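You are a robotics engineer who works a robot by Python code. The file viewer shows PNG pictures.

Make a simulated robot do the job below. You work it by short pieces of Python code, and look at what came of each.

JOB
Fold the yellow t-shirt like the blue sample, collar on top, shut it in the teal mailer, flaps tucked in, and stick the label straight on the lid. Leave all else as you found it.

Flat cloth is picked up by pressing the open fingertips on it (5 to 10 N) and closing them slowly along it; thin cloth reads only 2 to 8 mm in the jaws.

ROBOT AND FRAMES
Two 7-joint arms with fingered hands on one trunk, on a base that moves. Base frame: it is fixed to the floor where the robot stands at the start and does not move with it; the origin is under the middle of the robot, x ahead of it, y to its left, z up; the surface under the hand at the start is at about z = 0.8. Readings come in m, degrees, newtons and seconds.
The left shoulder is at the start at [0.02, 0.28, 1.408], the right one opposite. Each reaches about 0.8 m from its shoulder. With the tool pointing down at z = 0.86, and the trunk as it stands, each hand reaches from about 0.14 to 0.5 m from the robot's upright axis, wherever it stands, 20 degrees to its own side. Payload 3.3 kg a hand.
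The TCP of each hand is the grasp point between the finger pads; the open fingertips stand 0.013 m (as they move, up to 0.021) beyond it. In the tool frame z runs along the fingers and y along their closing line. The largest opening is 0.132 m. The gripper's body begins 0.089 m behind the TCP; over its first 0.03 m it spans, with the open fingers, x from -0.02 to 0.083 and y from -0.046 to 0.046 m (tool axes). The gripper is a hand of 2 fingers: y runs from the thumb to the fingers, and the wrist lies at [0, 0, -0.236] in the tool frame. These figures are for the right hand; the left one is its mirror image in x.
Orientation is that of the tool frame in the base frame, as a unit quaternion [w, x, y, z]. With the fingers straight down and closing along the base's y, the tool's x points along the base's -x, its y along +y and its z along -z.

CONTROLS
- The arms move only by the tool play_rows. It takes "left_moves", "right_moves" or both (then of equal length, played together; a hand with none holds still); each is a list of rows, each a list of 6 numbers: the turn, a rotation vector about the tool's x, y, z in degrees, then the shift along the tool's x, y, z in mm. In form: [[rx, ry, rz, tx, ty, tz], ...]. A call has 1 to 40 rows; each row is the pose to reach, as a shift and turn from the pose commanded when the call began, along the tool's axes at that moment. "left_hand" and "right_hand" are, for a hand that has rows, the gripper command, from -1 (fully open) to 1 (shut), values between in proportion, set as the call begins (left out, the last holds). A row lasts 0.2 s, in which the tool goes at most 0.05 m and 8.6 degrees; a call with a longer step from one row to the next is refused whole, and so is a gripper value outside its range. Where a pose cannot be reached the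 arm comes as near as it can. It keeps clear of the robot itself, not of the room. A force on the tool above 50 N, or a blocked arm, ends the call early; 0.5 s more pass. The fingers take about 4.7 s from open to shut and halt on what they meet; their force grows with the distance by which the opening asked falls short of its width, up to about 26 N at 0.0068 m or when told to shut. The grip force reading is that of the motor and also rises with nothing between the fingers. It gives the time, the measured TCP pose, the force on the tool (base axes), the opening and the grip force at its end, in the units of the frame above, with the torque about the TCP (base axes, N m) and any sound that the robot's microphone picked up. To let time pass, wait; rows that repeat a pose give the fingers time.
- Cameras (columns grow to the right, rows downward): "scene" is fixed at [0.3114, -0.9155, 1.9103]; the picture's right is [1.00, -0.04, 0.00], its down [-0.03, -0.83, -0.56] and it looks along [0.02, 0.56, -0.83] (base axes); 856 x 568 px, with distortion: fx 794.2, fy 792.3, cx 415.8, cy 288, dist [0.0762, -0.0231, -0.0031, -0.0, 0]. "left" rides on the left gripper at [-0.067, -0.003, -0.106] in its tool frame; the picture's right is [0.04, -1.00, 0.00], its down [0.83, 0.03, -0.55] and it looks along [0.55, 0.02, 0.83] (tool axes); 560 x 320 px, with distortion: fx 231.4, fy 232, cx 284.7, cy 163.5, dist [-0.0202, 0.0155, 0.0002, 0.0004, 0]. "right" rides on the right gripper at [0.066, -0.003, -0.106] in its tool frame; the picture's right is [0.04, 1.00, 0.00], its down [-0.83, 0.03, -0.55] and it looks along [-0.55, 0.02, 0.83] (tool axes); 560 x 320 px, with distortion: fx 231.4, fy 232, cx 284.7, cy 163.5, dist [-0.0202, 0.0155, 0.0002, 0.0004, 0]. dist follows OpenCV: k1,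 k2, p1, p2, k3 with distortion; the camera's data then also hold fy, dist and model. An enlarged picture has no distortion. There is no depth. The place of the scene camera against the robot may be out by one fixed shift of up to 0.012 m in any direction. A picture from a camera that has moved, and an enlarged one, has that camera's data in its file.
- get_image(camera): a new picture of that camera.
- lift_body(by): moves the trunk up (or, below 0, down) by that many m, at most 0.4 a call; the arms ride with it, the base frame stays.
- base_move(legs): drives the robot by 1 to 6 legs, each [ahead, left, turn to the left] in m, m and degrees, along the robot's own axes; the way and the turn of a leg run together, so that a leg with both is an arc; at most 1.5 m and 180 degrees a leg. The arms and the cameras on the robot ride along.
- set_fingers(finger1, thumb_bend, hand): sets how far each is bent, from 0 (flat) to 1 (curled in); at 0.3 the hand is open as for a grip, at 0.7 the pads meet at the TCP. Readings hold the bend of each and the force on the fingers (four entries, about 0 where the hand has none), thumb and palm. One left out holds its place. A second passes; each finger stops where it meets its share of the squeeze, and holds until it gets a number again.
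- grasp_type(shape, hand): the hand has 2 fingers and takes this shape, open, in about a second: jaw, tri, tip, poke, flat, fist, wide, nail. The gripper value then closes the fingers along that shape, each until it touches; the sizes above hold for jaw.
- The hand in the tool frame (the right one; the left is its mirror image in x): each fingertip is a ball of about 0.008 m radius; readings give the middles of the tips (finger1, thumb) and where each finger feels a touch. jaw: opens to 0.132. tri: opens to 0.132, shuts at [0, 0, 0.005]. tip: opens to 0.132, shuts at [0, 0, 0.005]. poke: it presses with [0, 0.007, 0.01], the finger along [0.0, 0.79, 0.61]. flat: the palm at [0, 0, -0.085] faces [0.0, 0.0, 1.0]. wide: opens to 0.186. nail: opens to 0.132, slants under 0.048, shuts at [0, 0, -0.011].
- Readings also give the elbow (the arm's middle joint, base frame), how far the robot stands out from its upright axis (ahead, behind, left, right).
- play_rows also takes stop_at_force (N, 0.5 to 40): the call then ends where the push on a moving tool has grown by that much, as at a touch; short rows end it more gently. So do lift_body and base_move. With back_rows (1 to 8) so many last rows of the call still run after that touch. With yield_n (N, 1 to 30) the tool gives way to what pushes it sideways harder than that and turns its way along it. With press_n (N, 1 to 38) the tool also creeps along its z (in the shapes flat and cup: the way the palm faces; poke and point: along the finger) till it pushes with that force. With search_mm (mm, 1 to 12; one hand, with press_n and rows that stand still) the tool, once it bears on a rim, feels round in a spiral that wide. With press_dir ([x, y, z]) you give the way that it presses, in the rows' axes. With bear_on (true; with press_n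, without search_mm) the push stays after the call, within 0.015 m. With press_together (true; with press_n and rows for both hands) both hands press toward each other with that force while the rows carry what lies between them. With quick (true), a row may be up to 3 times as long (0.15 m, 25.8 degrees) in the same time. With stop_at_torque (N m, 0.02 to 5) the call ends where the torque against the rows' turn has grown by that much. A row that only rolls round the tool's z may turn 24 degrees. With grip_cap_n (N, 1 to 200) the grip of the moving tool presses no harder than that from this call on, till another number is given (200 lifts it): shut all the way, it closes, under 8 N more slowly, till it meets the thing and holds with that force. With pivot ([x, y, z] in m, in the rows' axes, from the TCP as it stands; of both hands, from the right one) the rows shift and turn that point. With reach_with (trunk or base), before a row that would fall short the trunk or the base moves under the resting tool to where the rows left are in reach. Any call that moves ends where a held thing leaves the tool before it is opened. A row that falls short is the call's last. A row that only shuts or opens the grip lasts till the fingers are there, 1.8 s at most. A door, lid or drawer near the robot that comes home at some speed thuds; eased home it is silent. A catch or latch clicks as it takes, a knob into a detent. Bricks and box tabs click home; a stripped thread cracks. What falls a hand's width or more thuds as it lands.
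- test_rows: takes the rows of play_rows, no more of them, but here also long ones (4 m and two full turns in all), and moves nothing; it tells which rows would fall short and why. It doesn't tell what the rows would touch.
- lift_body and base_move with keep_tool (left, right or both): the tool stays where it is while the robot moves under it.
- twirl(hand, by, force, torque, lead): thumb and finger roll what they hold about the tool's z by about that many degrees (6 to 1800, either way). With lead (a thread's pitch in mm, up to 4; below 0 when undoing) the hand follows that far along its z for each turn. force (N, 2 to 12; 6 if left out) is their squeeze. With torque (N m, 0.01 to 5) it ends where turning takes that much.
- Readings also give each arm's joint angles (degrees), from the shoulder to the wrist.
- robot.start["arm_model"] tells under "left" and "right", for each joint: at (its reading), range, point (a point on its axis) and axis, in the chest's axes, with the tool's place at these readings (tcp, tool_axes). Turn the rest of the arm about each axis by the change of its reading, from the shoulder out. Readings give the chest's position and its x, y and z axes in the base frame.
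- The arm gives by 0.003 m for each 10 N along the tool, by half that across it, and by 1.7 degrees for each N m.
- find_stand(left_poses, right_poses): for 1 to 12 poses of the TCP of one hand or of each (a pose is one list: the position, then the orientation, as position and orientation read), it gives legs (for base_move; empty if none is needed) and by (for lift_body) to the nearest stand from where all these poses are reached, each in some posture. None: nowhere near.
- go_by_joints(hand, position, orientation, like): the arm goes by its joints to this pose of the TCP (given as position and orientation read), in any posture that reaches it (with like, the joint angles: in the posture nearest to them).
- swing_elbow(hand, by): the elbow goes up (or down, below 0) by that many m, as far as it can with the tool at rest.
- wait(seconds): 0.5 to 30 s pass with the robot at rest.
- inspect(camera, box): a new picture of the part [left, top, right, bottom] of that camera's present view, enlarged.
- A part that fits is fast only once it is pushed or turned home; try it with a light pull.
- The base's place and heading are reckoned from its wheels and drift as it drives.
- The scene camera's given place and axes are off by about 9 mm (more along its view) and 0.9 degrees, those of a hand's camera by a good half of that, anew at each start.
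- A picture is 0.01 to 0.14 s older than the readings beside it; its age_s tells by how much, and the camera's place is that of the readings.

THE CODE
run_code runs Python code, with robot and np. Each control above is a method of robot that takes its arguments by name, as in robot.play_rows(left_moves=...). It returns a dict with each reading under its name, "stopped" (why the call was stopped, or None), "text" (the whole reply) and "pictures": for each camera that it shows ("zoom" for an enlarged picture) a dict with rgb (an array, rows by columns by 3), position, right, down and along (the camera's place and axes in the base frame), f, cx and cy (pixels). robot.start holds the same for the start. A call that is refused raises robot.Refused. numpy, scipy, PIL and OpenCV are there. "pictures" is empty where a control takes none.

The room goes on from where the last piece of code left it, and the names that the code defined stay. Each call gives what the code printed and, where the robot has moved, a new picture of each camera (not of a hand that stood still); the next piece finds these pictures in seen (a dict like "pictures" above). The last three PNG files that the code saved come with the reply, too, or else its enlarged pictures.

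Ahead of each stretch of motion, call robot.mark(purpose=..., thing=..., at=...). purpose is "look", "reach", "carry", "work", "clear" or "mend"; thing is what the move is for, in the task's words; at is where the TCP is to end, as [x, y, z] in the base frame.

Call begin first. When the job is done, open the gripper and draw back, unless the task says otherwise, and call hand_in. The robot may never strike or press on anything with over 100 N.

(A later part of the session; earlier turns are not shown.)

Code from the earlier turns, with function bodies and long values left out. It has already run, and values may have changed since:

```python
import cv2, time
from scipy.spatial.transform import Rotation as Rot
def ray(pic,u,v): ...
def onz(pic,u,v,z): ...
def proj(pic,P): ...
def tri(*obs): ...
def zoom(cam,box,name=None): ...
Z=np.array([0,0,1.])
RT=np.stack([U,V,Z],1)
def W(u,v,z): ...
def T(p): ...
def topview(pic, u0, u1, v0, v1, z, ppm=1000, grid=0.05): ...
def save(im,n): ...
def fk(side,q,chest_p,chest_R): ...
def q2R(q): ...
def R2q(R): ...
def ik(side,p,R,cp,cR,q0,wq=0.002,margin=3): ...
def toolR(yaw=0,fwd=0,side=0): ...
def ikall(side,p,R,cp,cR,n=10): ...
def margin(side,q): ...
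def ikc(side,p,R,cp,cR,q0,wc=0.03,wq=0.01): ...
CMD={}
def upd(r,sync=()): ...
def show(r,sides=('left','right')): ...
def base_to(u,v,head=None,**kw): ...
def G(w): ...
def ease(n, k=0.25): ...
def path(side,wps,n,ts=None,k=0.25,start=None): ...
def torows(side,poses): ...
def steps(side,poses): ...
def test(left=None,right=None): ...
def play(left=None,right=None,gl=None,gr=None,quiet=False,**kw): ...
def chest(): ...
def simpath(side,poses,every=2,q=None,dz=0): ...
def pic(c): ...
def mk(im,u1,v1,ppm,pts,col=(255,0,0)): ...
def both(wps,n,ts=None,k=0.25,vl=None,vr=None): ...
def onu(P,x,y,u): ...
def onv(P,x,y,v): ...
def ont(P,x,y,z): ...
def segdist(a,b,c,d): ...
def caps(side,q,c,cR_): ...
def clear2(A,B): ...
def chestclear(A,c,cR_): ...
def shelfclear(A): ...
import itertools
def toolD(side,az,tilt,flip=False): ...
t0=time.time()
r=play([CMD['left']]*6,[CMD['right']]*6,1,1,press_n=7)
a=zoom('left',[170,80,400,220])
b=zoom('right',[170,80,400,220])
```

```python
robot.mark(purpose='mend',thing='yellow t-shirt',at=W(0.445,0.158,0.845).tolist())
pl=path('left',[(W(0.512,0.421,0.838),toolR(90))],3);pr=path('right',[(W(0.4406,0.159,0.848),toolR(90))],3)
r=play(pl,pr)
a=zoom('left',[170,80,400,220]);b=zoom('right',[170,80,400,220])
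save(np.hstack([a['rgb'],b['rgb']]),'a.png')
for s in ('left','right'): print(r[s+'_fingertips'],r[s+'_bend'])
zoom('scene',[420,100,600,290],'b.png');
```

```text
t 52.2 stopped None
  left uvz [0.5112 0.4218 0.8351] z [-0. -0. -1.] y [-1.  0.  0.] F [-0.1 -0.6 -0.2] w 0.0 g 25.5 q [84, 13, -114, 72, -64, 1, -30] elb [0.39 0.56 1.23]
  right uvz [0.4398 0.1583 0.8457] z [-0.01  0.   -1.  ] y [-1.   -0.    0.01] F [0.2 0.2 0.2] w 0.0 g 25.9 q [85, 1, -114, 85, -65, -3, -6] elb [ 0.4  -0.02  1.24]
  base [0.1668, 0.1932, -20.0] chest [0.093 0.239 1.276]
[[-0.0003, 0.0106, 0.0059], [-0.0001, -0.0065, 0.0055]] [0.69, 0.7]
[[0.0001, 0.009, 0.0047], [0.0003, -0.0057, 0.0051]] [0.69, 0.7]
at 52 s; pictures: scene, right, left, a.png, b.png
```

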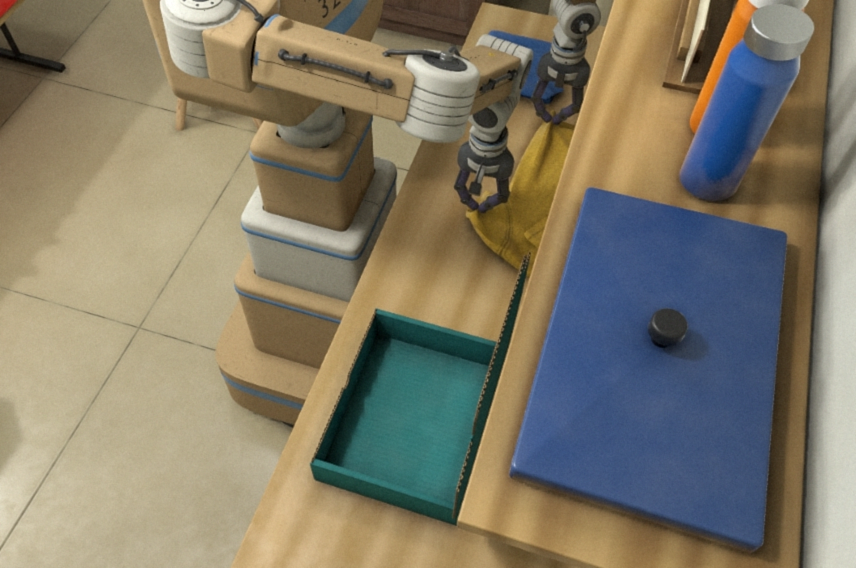

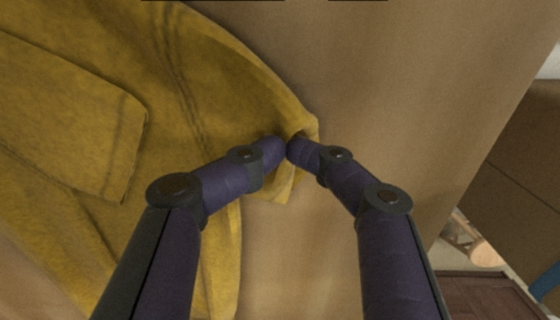

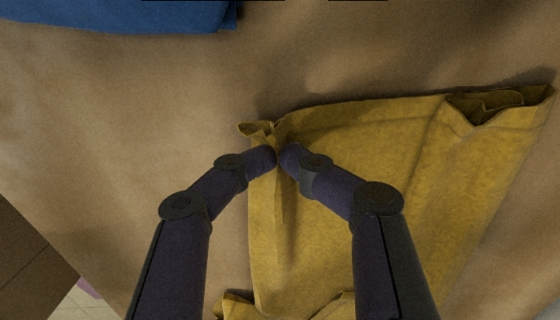

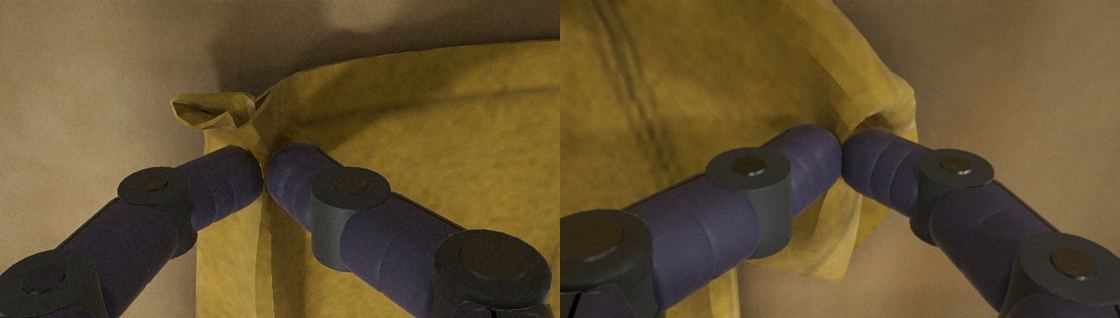

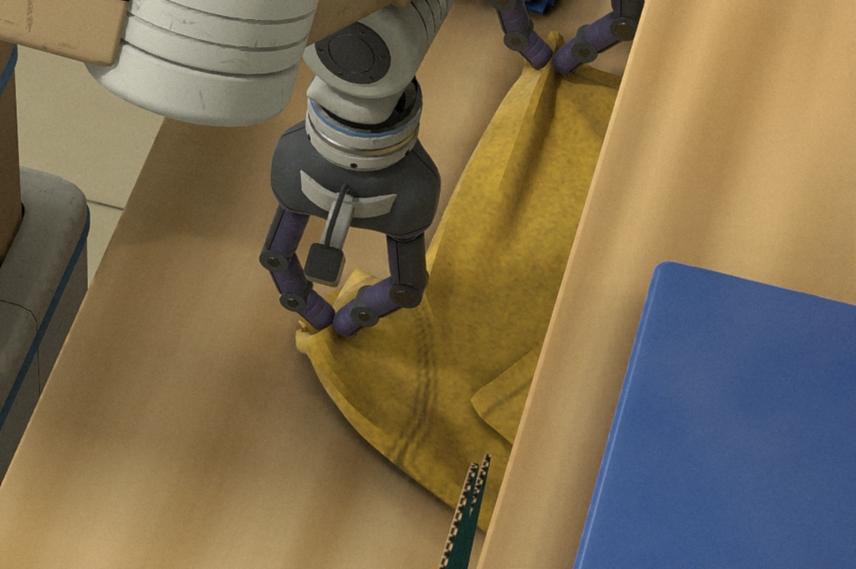

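```python
robot.mark(purpose='work',thing='yellow t-shirt',at=W(0.305,0.14,0.848).tolist())
pl=path('left',[(W(0.375,0.402,0.838),toolR(90,0,-12))],12);pr=path('right',[(W(0.305,0.14,0.848),toolR(90,-8,25))],12)
t=test(pl,pr);q=simpath('right',pr,4);c,cR_=chest();print(chestclear(caps('right',q,c,cR_),c,cR_))
if 'every row is in reach' in t['text']:
    r=play(pl,pr)
    L10=pic('left');R10=pic('right');S10=pic('scene')
    save(np.hstack([topview(L10,0.26,0.62,-0.02,0.48,0.803,1500,0.02),topview(R10,0.26,0.62,-0.02,0.48,0.803,1500,0.02)]),'a.png')
    save(topview(S10,0.26,0.62,-0.02,0.48,0.803,1500,0.02),'b.png')
```

```text
L steps (np.float64(0.0141), np.float64(1.2))
R steps (np.float64(0.0139), np.float64(2.7))
every row is in reach
left fingertips at the last pose, as now bent (base frame): [[0.481, 0.249, 0.83], [0.496, 0.244, 0.83]]
right fingertips at the last pose, as now bent (base frame): [[0.325, 0.029, 0.843], [0.339, 0.025, 0.841]]
   3 [0.4   0.153 0.848] [  87   10 -117  100  -55   -6   -2] err 0.000 0.0 elb [ 0.4  -0.06  1.25] j5 [0.42 0.11 1.15]
   7 [0.345 0.146 0.848] [  83   23 -117  114  -46  -12   -7] err 0.000 0.0 elb [ 0.39 -0.13  1.23] j5 [0.39 0.05 1.14]
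   11 [0.305 0.14  0.848] [  78   32 -118  121  -39  -14  -15] err 0.000 0.0 elb [ 0.36 -0.17  1.21] j5 [0.36 0.01 1.12]
(np.float64(0.0552021106138963), 'w6')
t 55.9 stopped None
  left uvz [0.3742 0.4029 0.8353] z [-0.   -0.2  -0.98] y [-1. -0.  0.] F [ 0.4 -0.4  0.1] w 0.0 g 26.3 q [77, 32, -109, 114, -58, -18, -15] elb [0.36 0.65 1.21]
  right uvz [0.3043 0.1385 0.8465] z [-0.15  0.42 -0.89] y [-0.99 -0.06  0.14] F [0.1 0.5 0.2] w 0.0 g 25.8 q [73, 34, -112, 120, -45, -15, -16] elb [ 0.35 -0.18  1.19]
  base [0.1668, 0.1932, -20.0] chest [0.092 0.239 1.276]
at 56 s; pictures: scene, right, left, a.png, b.png
```

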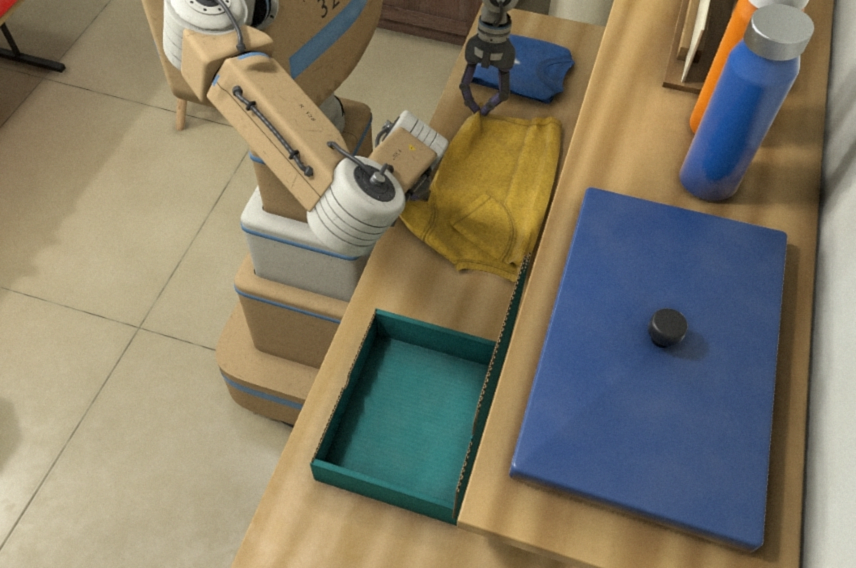

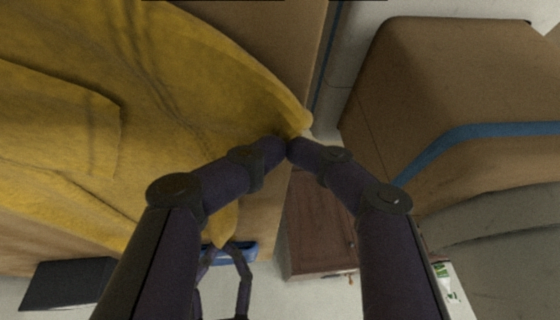

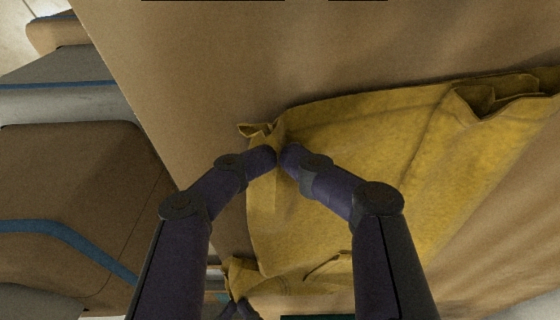

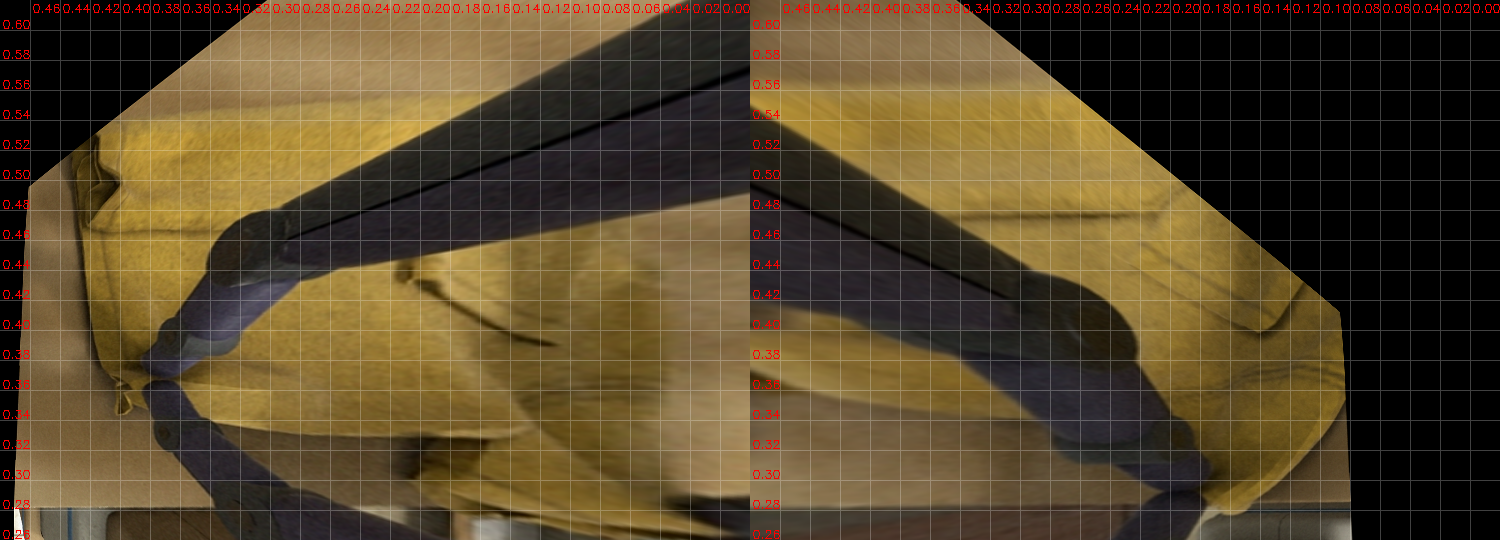

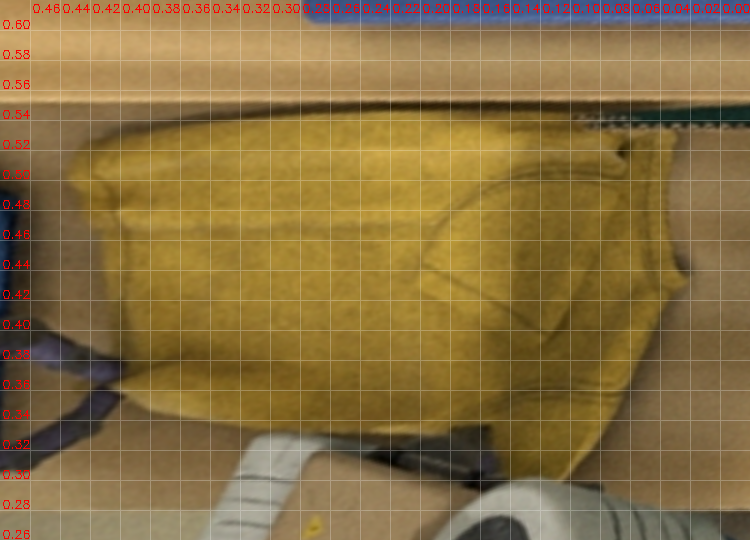

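```python
robot.mark(purpose='work',thing='yellow t-shirt',at=W(0.485,0.138,0.833).tolist())
ts=[0.25,0.5,0.75,1]
pr=path('right',[(W(0.335,0.139,0.888),toolR(90,-8,20)),(W(0.39,0.138,0.905),toolR(90,-10,12)),(W(0.445,0.138,0.872),toolR(90,-13,5)),(W(0.485,0.138,0.835),toolR(90,-15,0))],16,ts)
pl=path('left',[(W(0.38,0.403,0.846),toolR(90,-4,-10)),(W(0.395,0.404,0.849),toolR(90,-10,-7)),(W(0.412,0.405,0.842),toolR(90,-15,-3)),(W(0.424,0.405,0.832),toolR(90,-18,0))],16,ts)
t=test(pl,pr);q=simpath('right',pr,4)
if 'every row is in reach' in t['text']:
    r=play(pl,pr)
    L11=pic('left');R11=pic('right');S11=pic('scene')
    save(np.hstack([topview(L11,0.3,0.62,-0.02,0.48,0.806,1500,0.02),topview(R11,0.3,0.62,-0.02,0.48,0.806,1500,0.02)]),'a.png')
    zoom('scene',[420,100,600,290],'b.png')
```

```text
L steps (np.float64(0.006), np.float64(2.0))
R steps (np.float64(0.021), np.float64(2.5))
every row is in reach
left fingertips at the last pose, as now bent (base frame): [[0.528, 0.236, 0.827], [0.542, 0.231, 0.822]]
right fingertips at the last pose, as now bent (base frame): [[0.491, -0.037, 0.83], [0.506, -0.042, 0.826]]
   3 [0.327 0.139 0.882] [  80   31 -108  121  -53  -10   -7] err 0.000 0.0 elb [ 0.37 -0.16  1.22] j5 [0.38 0.03 1.16]
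   7 [0.39  0.138 0.905] [  91   20 -110  105  -60    6   -6] err 0.000 0.0 elb [ 0.4  -0.11  1.27] j5 [0.44 0.08 1.2 ]
   11 [0.455 0.138 0.864] [  90    2 -122   70  -59   24  -19] err 0.000 0.0 elb [ 0.4  -0.02  1.26] j5 [0.5  0.13 1.16]
   15 [0.485 0.138 0.835] [  82  -13 -134   38  -64   39  -32] err 0.000 0.0 elb [0.38 0.05 1.22] j5 [0.52 0.16 1.13]
t 60.3 stopped None
  left uvz [0.4237 0.4059 0.8291] z [-0.32  0.   -0.95] y [-0.95 -0.01  0.32] F [-0.1 -0.3 -0.1] w 0.0 g 26.0 q [82, 8, -115, 70, -71, 16, -28] elb [0.39 0.54 1.22]
  right uvz [0.4842 0.1369 0.8326] z [-0.26  0.   -0.97] y [-0.97  0.    0.26] F [0.  0.4 0.5] w 0.0 g 25.4 q [83, -12, -130, 42, -65, 36, -31] elb [0.39 0.04 1.22]
  base [0.1668, 0.1932, -20.0] chest [0.094 0.24  1.272]
at 60 s; pictures: scene, right, left, a.png, b.png
```

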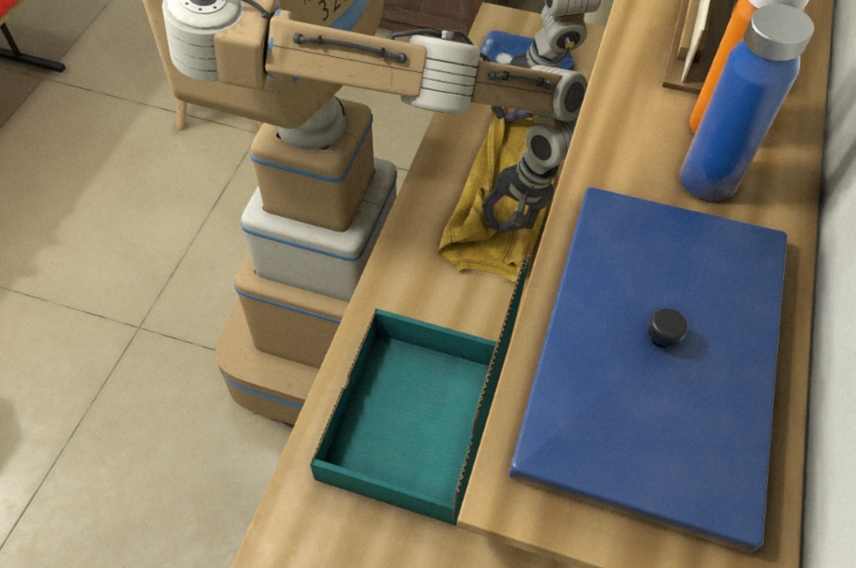

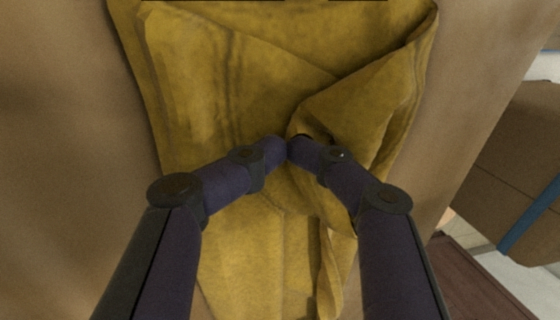

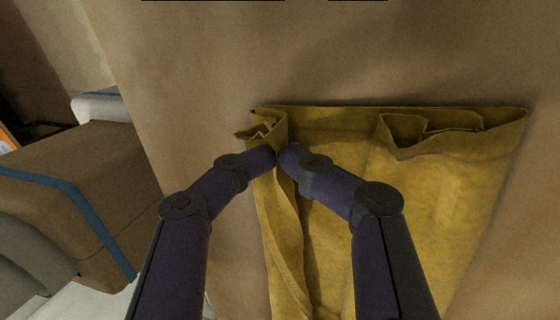

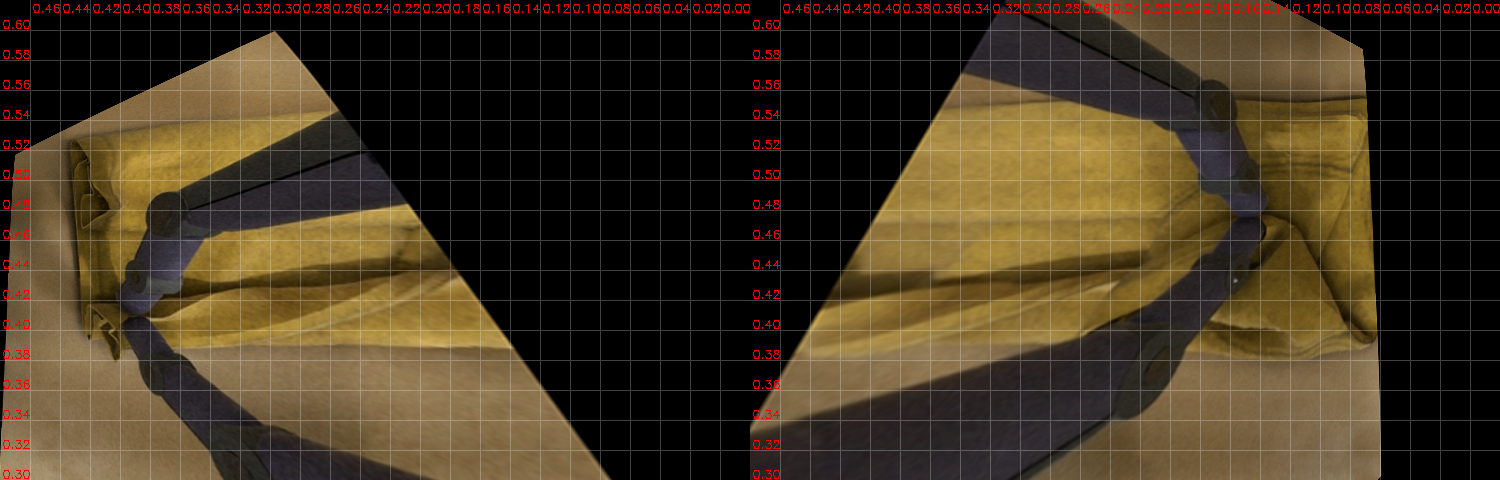

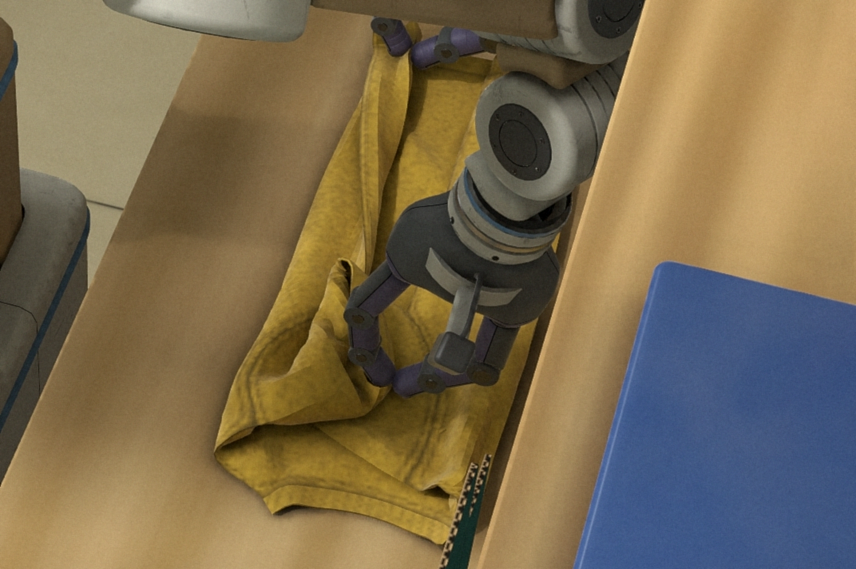

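```python
robot.mark(purpose='clear',thing='yellow t-shirt',at=W(0.49,0.125,0.91).tolist())
r=play([CMD['left']],[CMD['right']],G(0.034),G(0.034))
pl=path('left',[(W(0.432,0.405,0.86),toolR(90,-14,0)),(W(0.44,0.39,0.91),toolR(90,0,-5))],6)
pr=path('right',[(W(0.493,0.136,0.86),toolR(90,-11,0)),(W(0.495,0.115,0.91),toolR(90,3,3))],6)
r=play(pl,pr)
L12=pic('left');R12=pic('right');S12=pic('scene')
save(np.hstack([topview(L12,0.3,0.62,-0.02,0.48,0.806,1500,0.02),topview(R12,0.3,0.62,-0.02,0.48,0.806,1500,0.02)]),'a.png')
zoom('scene',[420,100,600,290],'b.png');
```

```text
t 61.7 stopped None
  left uvz [0.4237 0.4059 0.8291] z [-0.32  0.   -0.95] y [-0.95 -0.01  0.32] F [-0.2 -0.1  0. ] w 0.0347 g 0.0 q [82, 8, -115, 70, -71, 17, -28] elb [0.39 0.54 1.22]
  right uvz [0.4841 0.1369 0.8326] z [-0.26  0.   -0.97] y [-0.97  0.    0.26] F [0.2 0.4 0.4] w 0.0347 g 0.0 q [83, -12, -130, 42, -65, 36, -31] elb [0.39 0.04 1.22]
  base [0.1668, 0.1932, -20.0] chest [0.094 0.24  1.272]
t 64.2 stopped None
  left uvz [0.4391 0.3906 0.9068] z [-0.01 -0.09 -1.  ] y [-1.   -0.    0.01] F [-0.5 -0.2  0.1] w 0.0347 g 0.1 q [93, 21, -109, 104, -67, -1, -8] elb [0.39 0.6  1.28]
  right uvz [0.494  0.114  0.9069] z [ 0.05  0.06 -1.  ] y [-1.    0.   -0.05] F [0.2 0.3 0.4] w 0.0347 g 0.0 q [95, 13, -112, 90, -65, 2, -12] elb [ 0.4  -0.08  1.28]
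  base [0.1668, 0.1932, -20.0] chest [0.093 0.239 1.273]
at 64 s; pictures: scene, right, left, a.png, b.png
```

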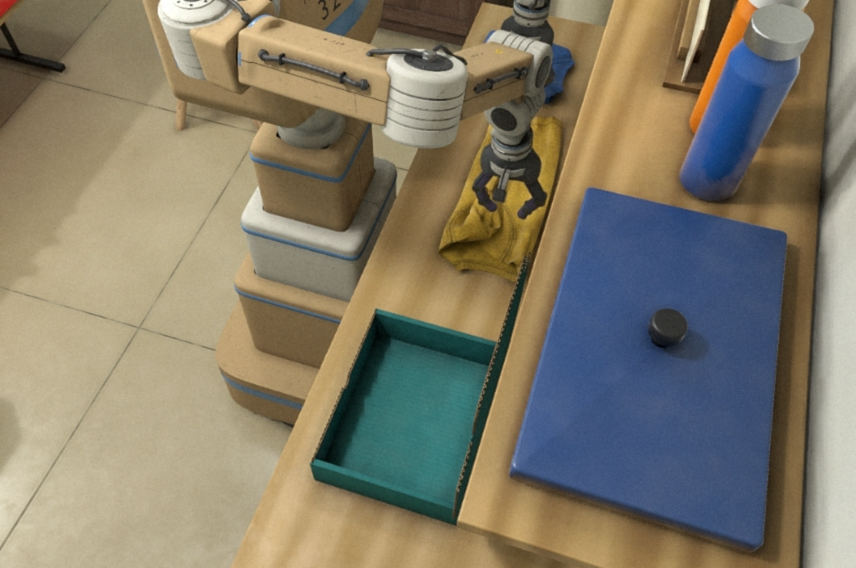

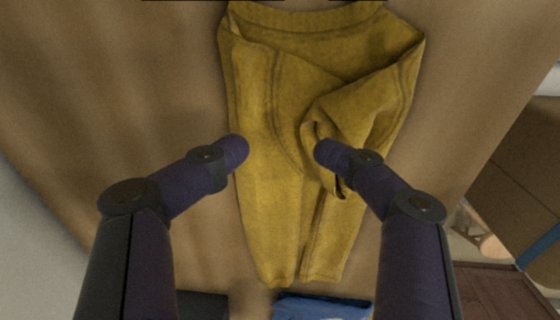

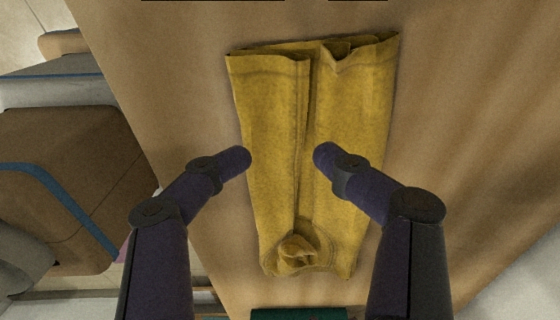

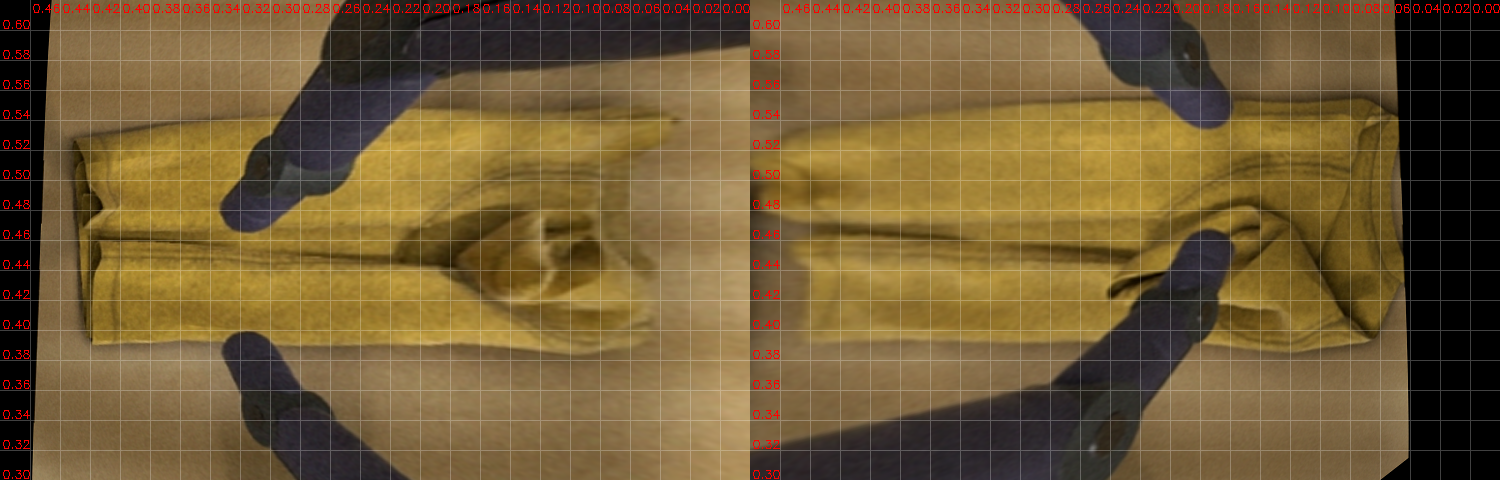

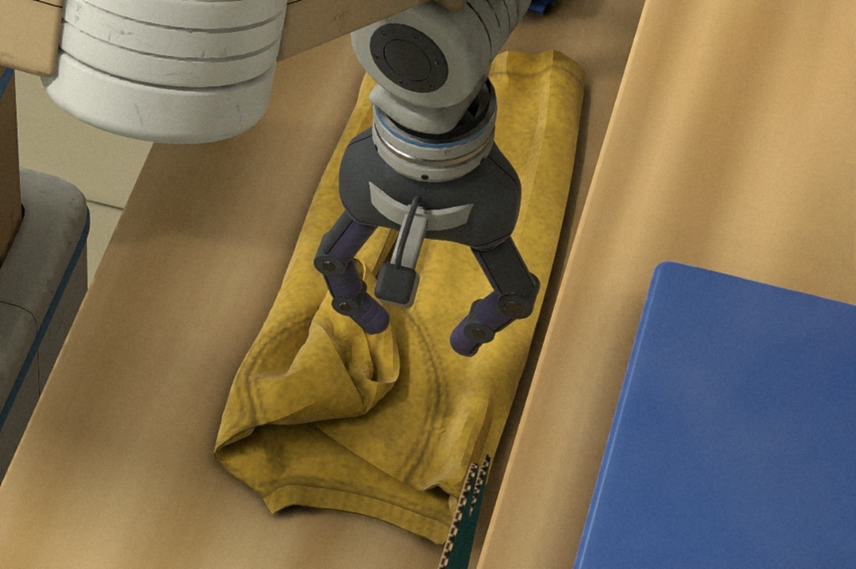

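```python
ZR=zoom('right',[260,20,450,220]);ZL=zoom('left',[250,210,360,290]);ZS=zoom('scene',[435,190,535,280],'b.png')
save(np.vstack([cv2.resize(ZR['rgb'],None,fx=1.7,fy=1.7,interpolation=cv2.INTER_CUBIC),cv2.resize(ZL['rgb'],None,fx=1.7,fy=1.7,interpolation=cv2.INTER_CUBIC)]),'a.png')
```

```text
at 64 s; pictures: b.png, a.png
```

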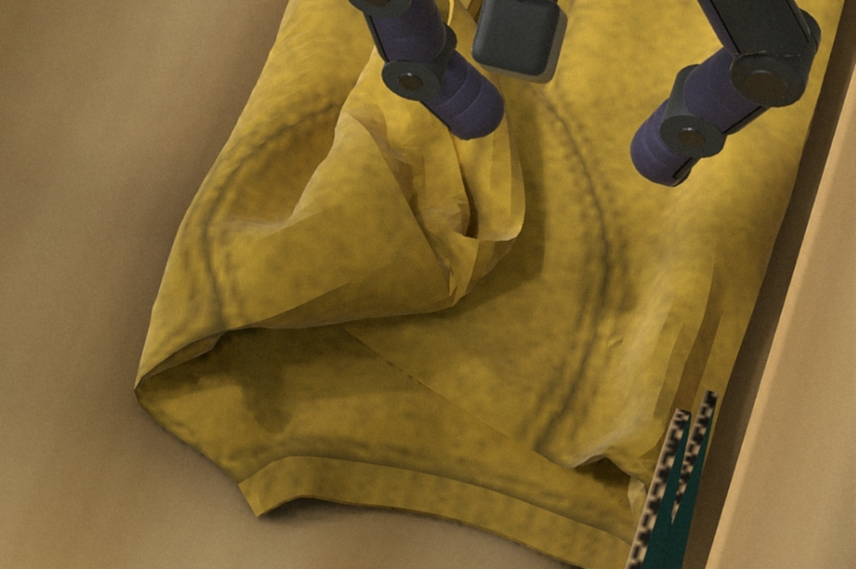

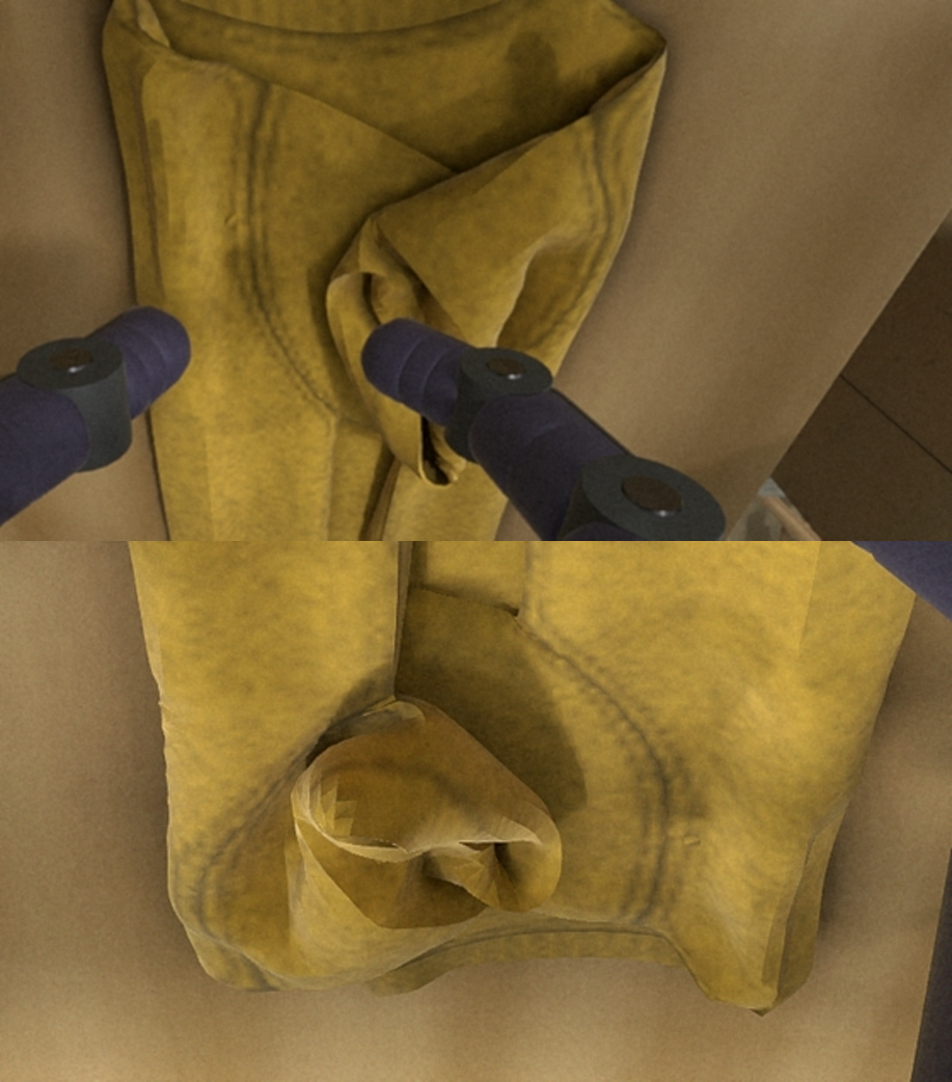

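```python
for nm,a,b in (('lower corner',(436,484),(300,800)),('rim far',(335,290),(558,860)),('tip',(372,225),(500,905)),('armpit',(392,470),(395,697)),('ridge',(533,255),(300,920))):
    p,e=tri((ZR,a[0]/1.7,a[1]/1.7),(ZL,b[0]/1.7,(b[1]-541)/1.7));print(nm,T(p).round(3),e, proj(ZS,p).round())
```

```text
lower corner [0.431 0.204 0.845] [0.0071, 0.0071] [[436. -79.]]
rim far [0.479 0.139 0.823] [0.0014, 0.0014] [[533. 184.]]
tip [0.468 0.116 0.821] [0.0025, 0.0025] [[474. 238.]]
armpit [0.447 0.212 0.83 ] [0.0048, 0.0048] [[493. -50.]]
ridge [0.42  0.121 0.826] [0.0006, 0.0006] [[313. 170.]]
at 64 s; pictures: none, as the robot has not moved
```

```python
robot.mark(purpose='mend',thing='yellow t-shirt sleeve',at=W(0.459,0.166,0.828).tolist())
pr=path('right',[(W(0.462,0.162,0.87),toolR(120,0,0)),(W(0.459,0.166,0.828),toolR(124,0,0))],9)
t=test(None,pr)
r=play(None,pr)
ZR=zoom('right',[190,70,390,230]);ZL=zoom('left',[250,210,360,290]);ZS=zoom('scene',[435,190,535,280],'b.png')
save(np.vstack([cv2.resize(ZR['rgb'],None,fx=1.7,fy=1.7,interpolation=cv2.INTER_CUBIC),cv2.resize(ZL['rgb'],None,fx=1.7,fy=1.7,interpolation=cv2.INTER_CUBIC)]),'a.png')
```

```text
R steps (np.float64(0.025), np.float64(5.1))
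every row is in reach
right fingertips at the last pose, as now bent (base frame): [[0.462, -0.011, 0.821], [0.512, 0.001, 0.82]]
t 66.7 stopped None
  right uvz [0.4574 0.165  0.8251] z [-0.  0. -1.] y [-0.83 -0.56  0.  ] F [0.2 0.2 0.3] w 0.0347 g 0.1 q [86, -3, -122, 77, -58, 2, -41] elb [0.4  0.   1.24]
  base [0.1668, 0.1932, -20.0] chest [0.093 0.24  1.273]
at 67 s; pictures: scene, right, b.png, a.png
```

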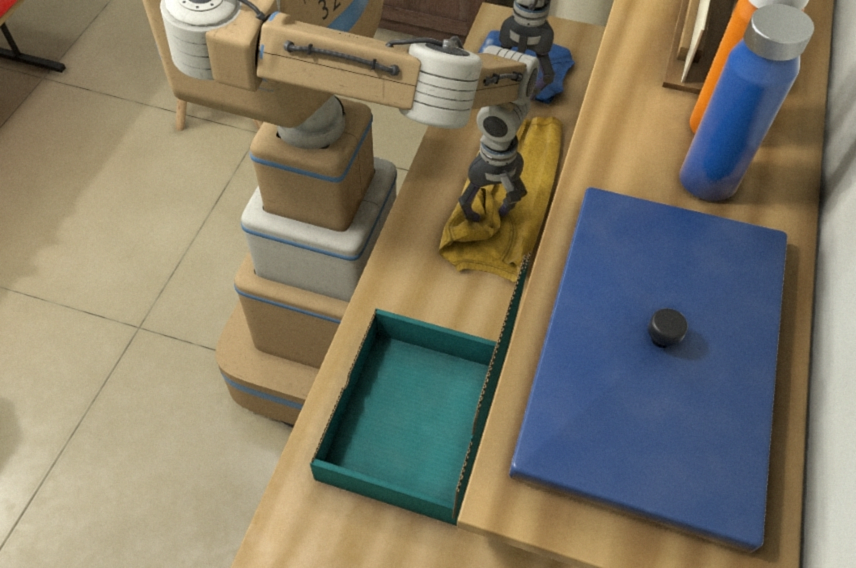

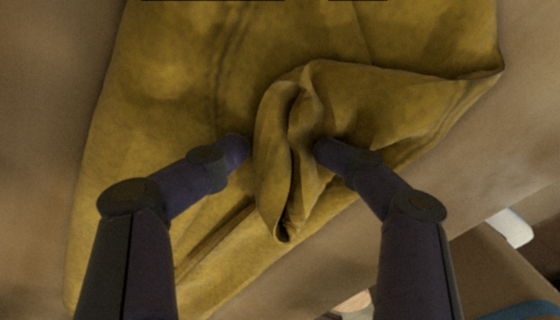

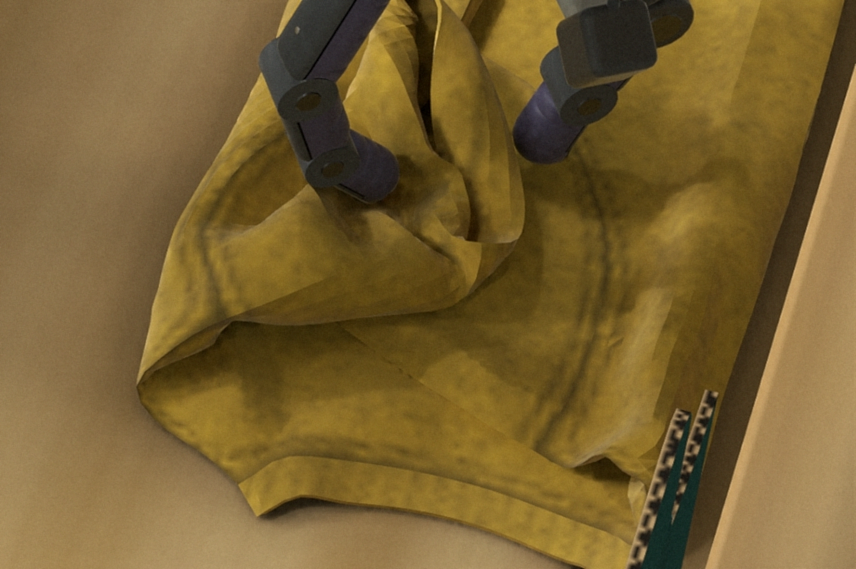

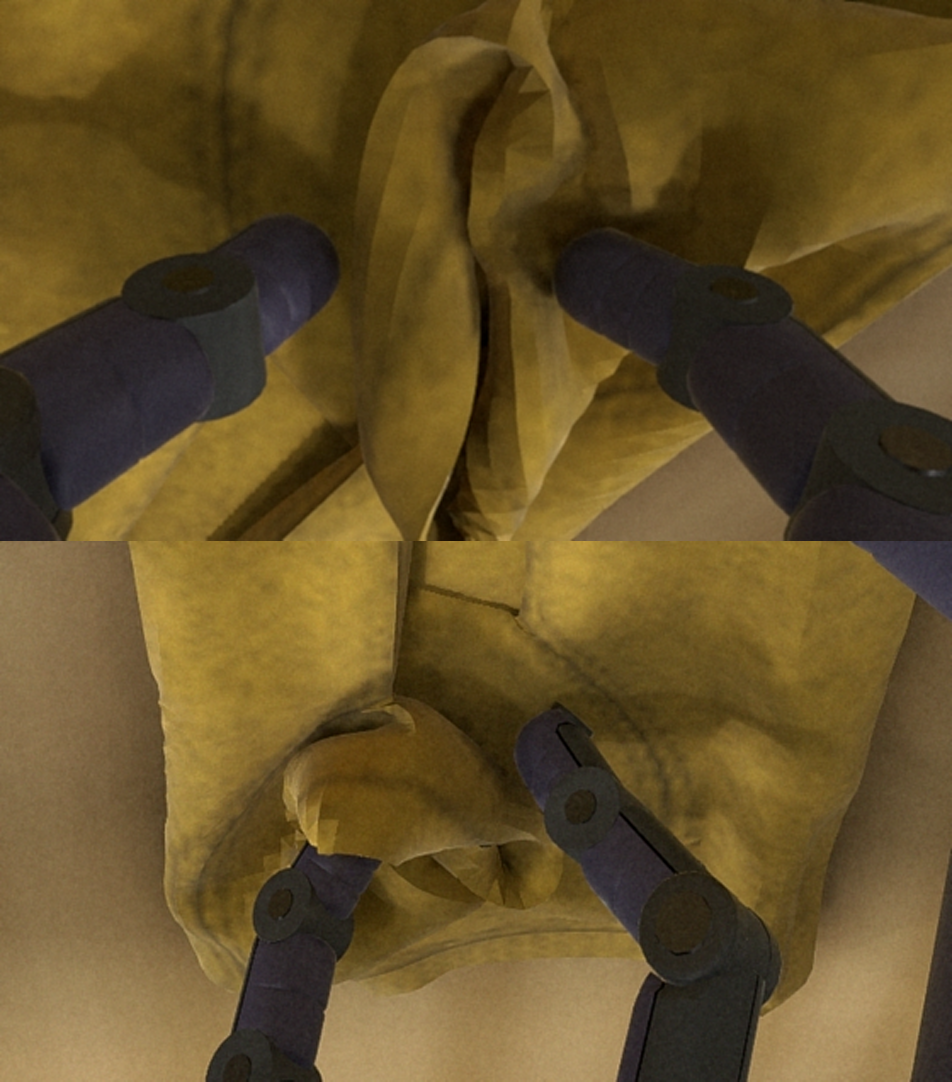

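```python
robot.mark(purpose='mend',thing='yellow t-shirt sleeve',at=W(0.545,0.195,0.90).tolist())
pr=path('right',[(W(0.50,0.182,0.829),toolR(122,2,0)),(W(0.548,0.2,0.830),toolR(120,6,0)),(W(0.553,0.198,0.85),toolR(116,8,0)),(W(0.53,0.15,0.91),toolR(95,8,0))],18,ts=[0.35,0.65,0.78,1.0],k=0.15)
t=test(None,pr)
if 'every row is in reach' in t['text']:
    r=play(None,pr)
    ZL=zoom('left',[250,210,360,290]);ZS=zoom('scene',[435,180,545,280],'b.png')
    save(cv2.resize(ZL['rgb'],None,fx=1.7,fy=1.7,interpolation=cv2.INTER_CUBIC),'a.png')
```

```text
R steps (np.float64(0.0244), np.float64(5.9))
right hand would fall short: row 12 (row 12: the arm would meet the robot's body; short by 0.006 m and 2.0 degrees; another posture of the arm reaches the last pose; with reach_with the robot looks for a place from which the rows are in reach)
right fingertips at the last pose, as now bent (base frame): [[0.525, -0.039, 0.899], [0.574, -0.052, 0.906]]
at 67 s; pictures: scene
```

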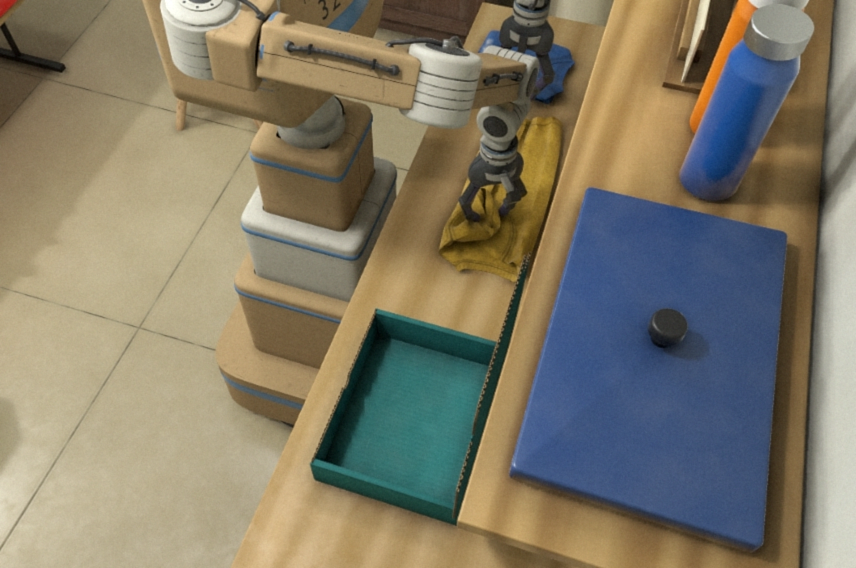

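```python
pr=path('right',[(W(0.50,0.182,0.8315),toolR(120,2,8)),(W(0.548,0.198,0.835),toolR(116,6,16)),(W(0.553,0.196,0.855),toolR(112,8,16)),(W(0.53,0.15,0.915),toolR(95,8,8))],18,ts=[0.35,0.65,0.78,1.0],k=0.15)
t=test(None,pr)
if 'every row is in reach' in t['text']:
    r=play(None,pr)
    ZL=zoom('left',[250,210,360,290]);ZS=zoom('scene',[435,180,545,280],'b.png')
    save(cv2.resize(ZL['rgb'],None,fx=1.7,fy=1.7,interpolation=cv2.INTER_CUBIC),'a.png')
```

```text
R steps (np.float64(0.024), np.float64(5.0))
every row is in reach
right fingertips at the last pose, as now bent (base frame): [[0.525, -0.038, 0.904], [0.574, -0.052, 0.911]]
t 70.8 stopped None
  right uvz [0.5296 0.1485 0.9123] z [ 0.14  0.14 -0.98] y [-0.99 -0.07 -0.15] F [0.6 0.1 0.4] w 0.0347 g 0.0 q [94, 11, -110, 85, -61, -1, -20] elb [ 0.4  -0.07  1.28]
  base [0.1668, 0.1932, -20.0] chest [0.093 0.239 1.272]
at 71 s; pictures: scene, right, b.png, a.png
```

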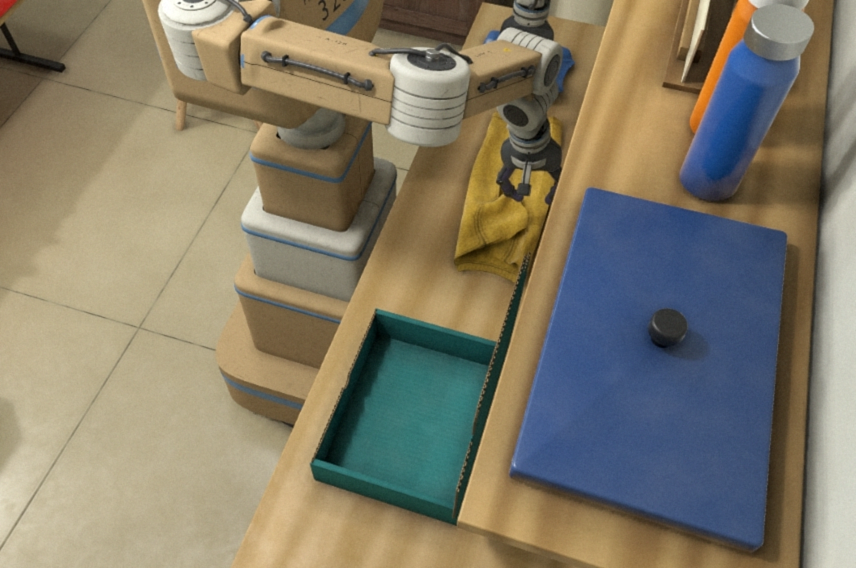

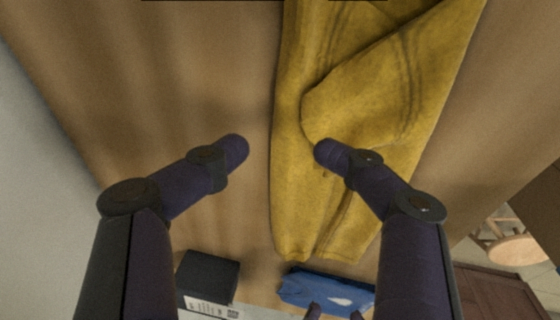

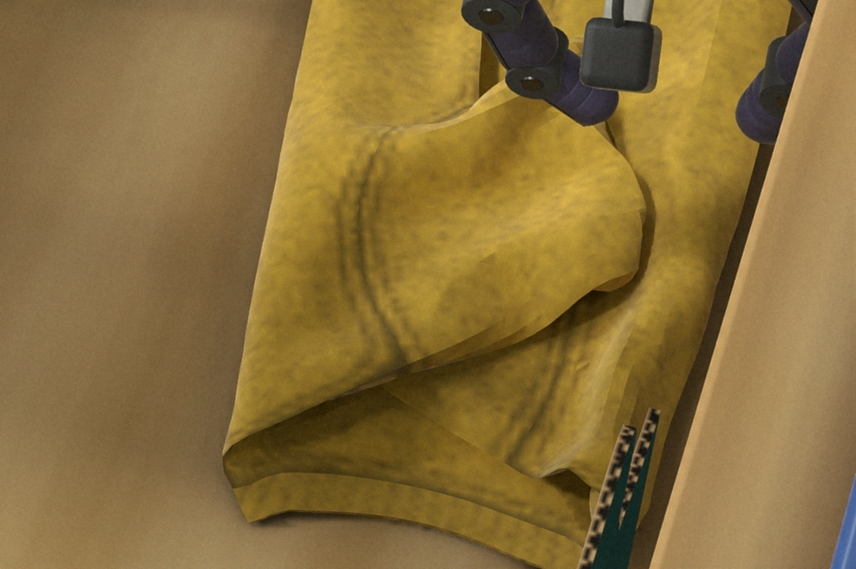

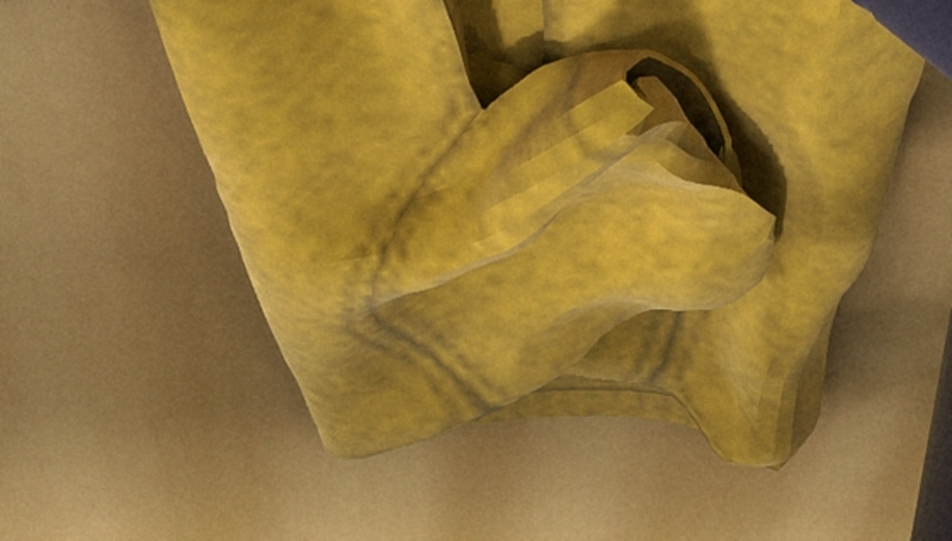

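```python
L13=pic('left');R13=pic('right');S13=pic('scene')
save(np.vstack([np.hstack([topview(L13,0.34,0.6,-0.0,0.46,0.806,1500,0.02),topview(R13,0.34,0.6,-0.0,0.46,0.806,1500,0.02)]),np.hstack([topview(S13,0.34,0.6,-0.0,0.46,0.806,1500,0.02),topview(S12,0.34,0.6,-0.0,0.46,0.806,1500,0.02)])]),'a.png')
ZR=zoom('right',[260,0,490,220]);save(cv2.resize(ZR['rgb'],None,fx=1.7,fy=1.7,interpolation=cv2.INTER_CUBIC),'b.png')
```

```text
at 71 s; pictures: a.png, b.png
```

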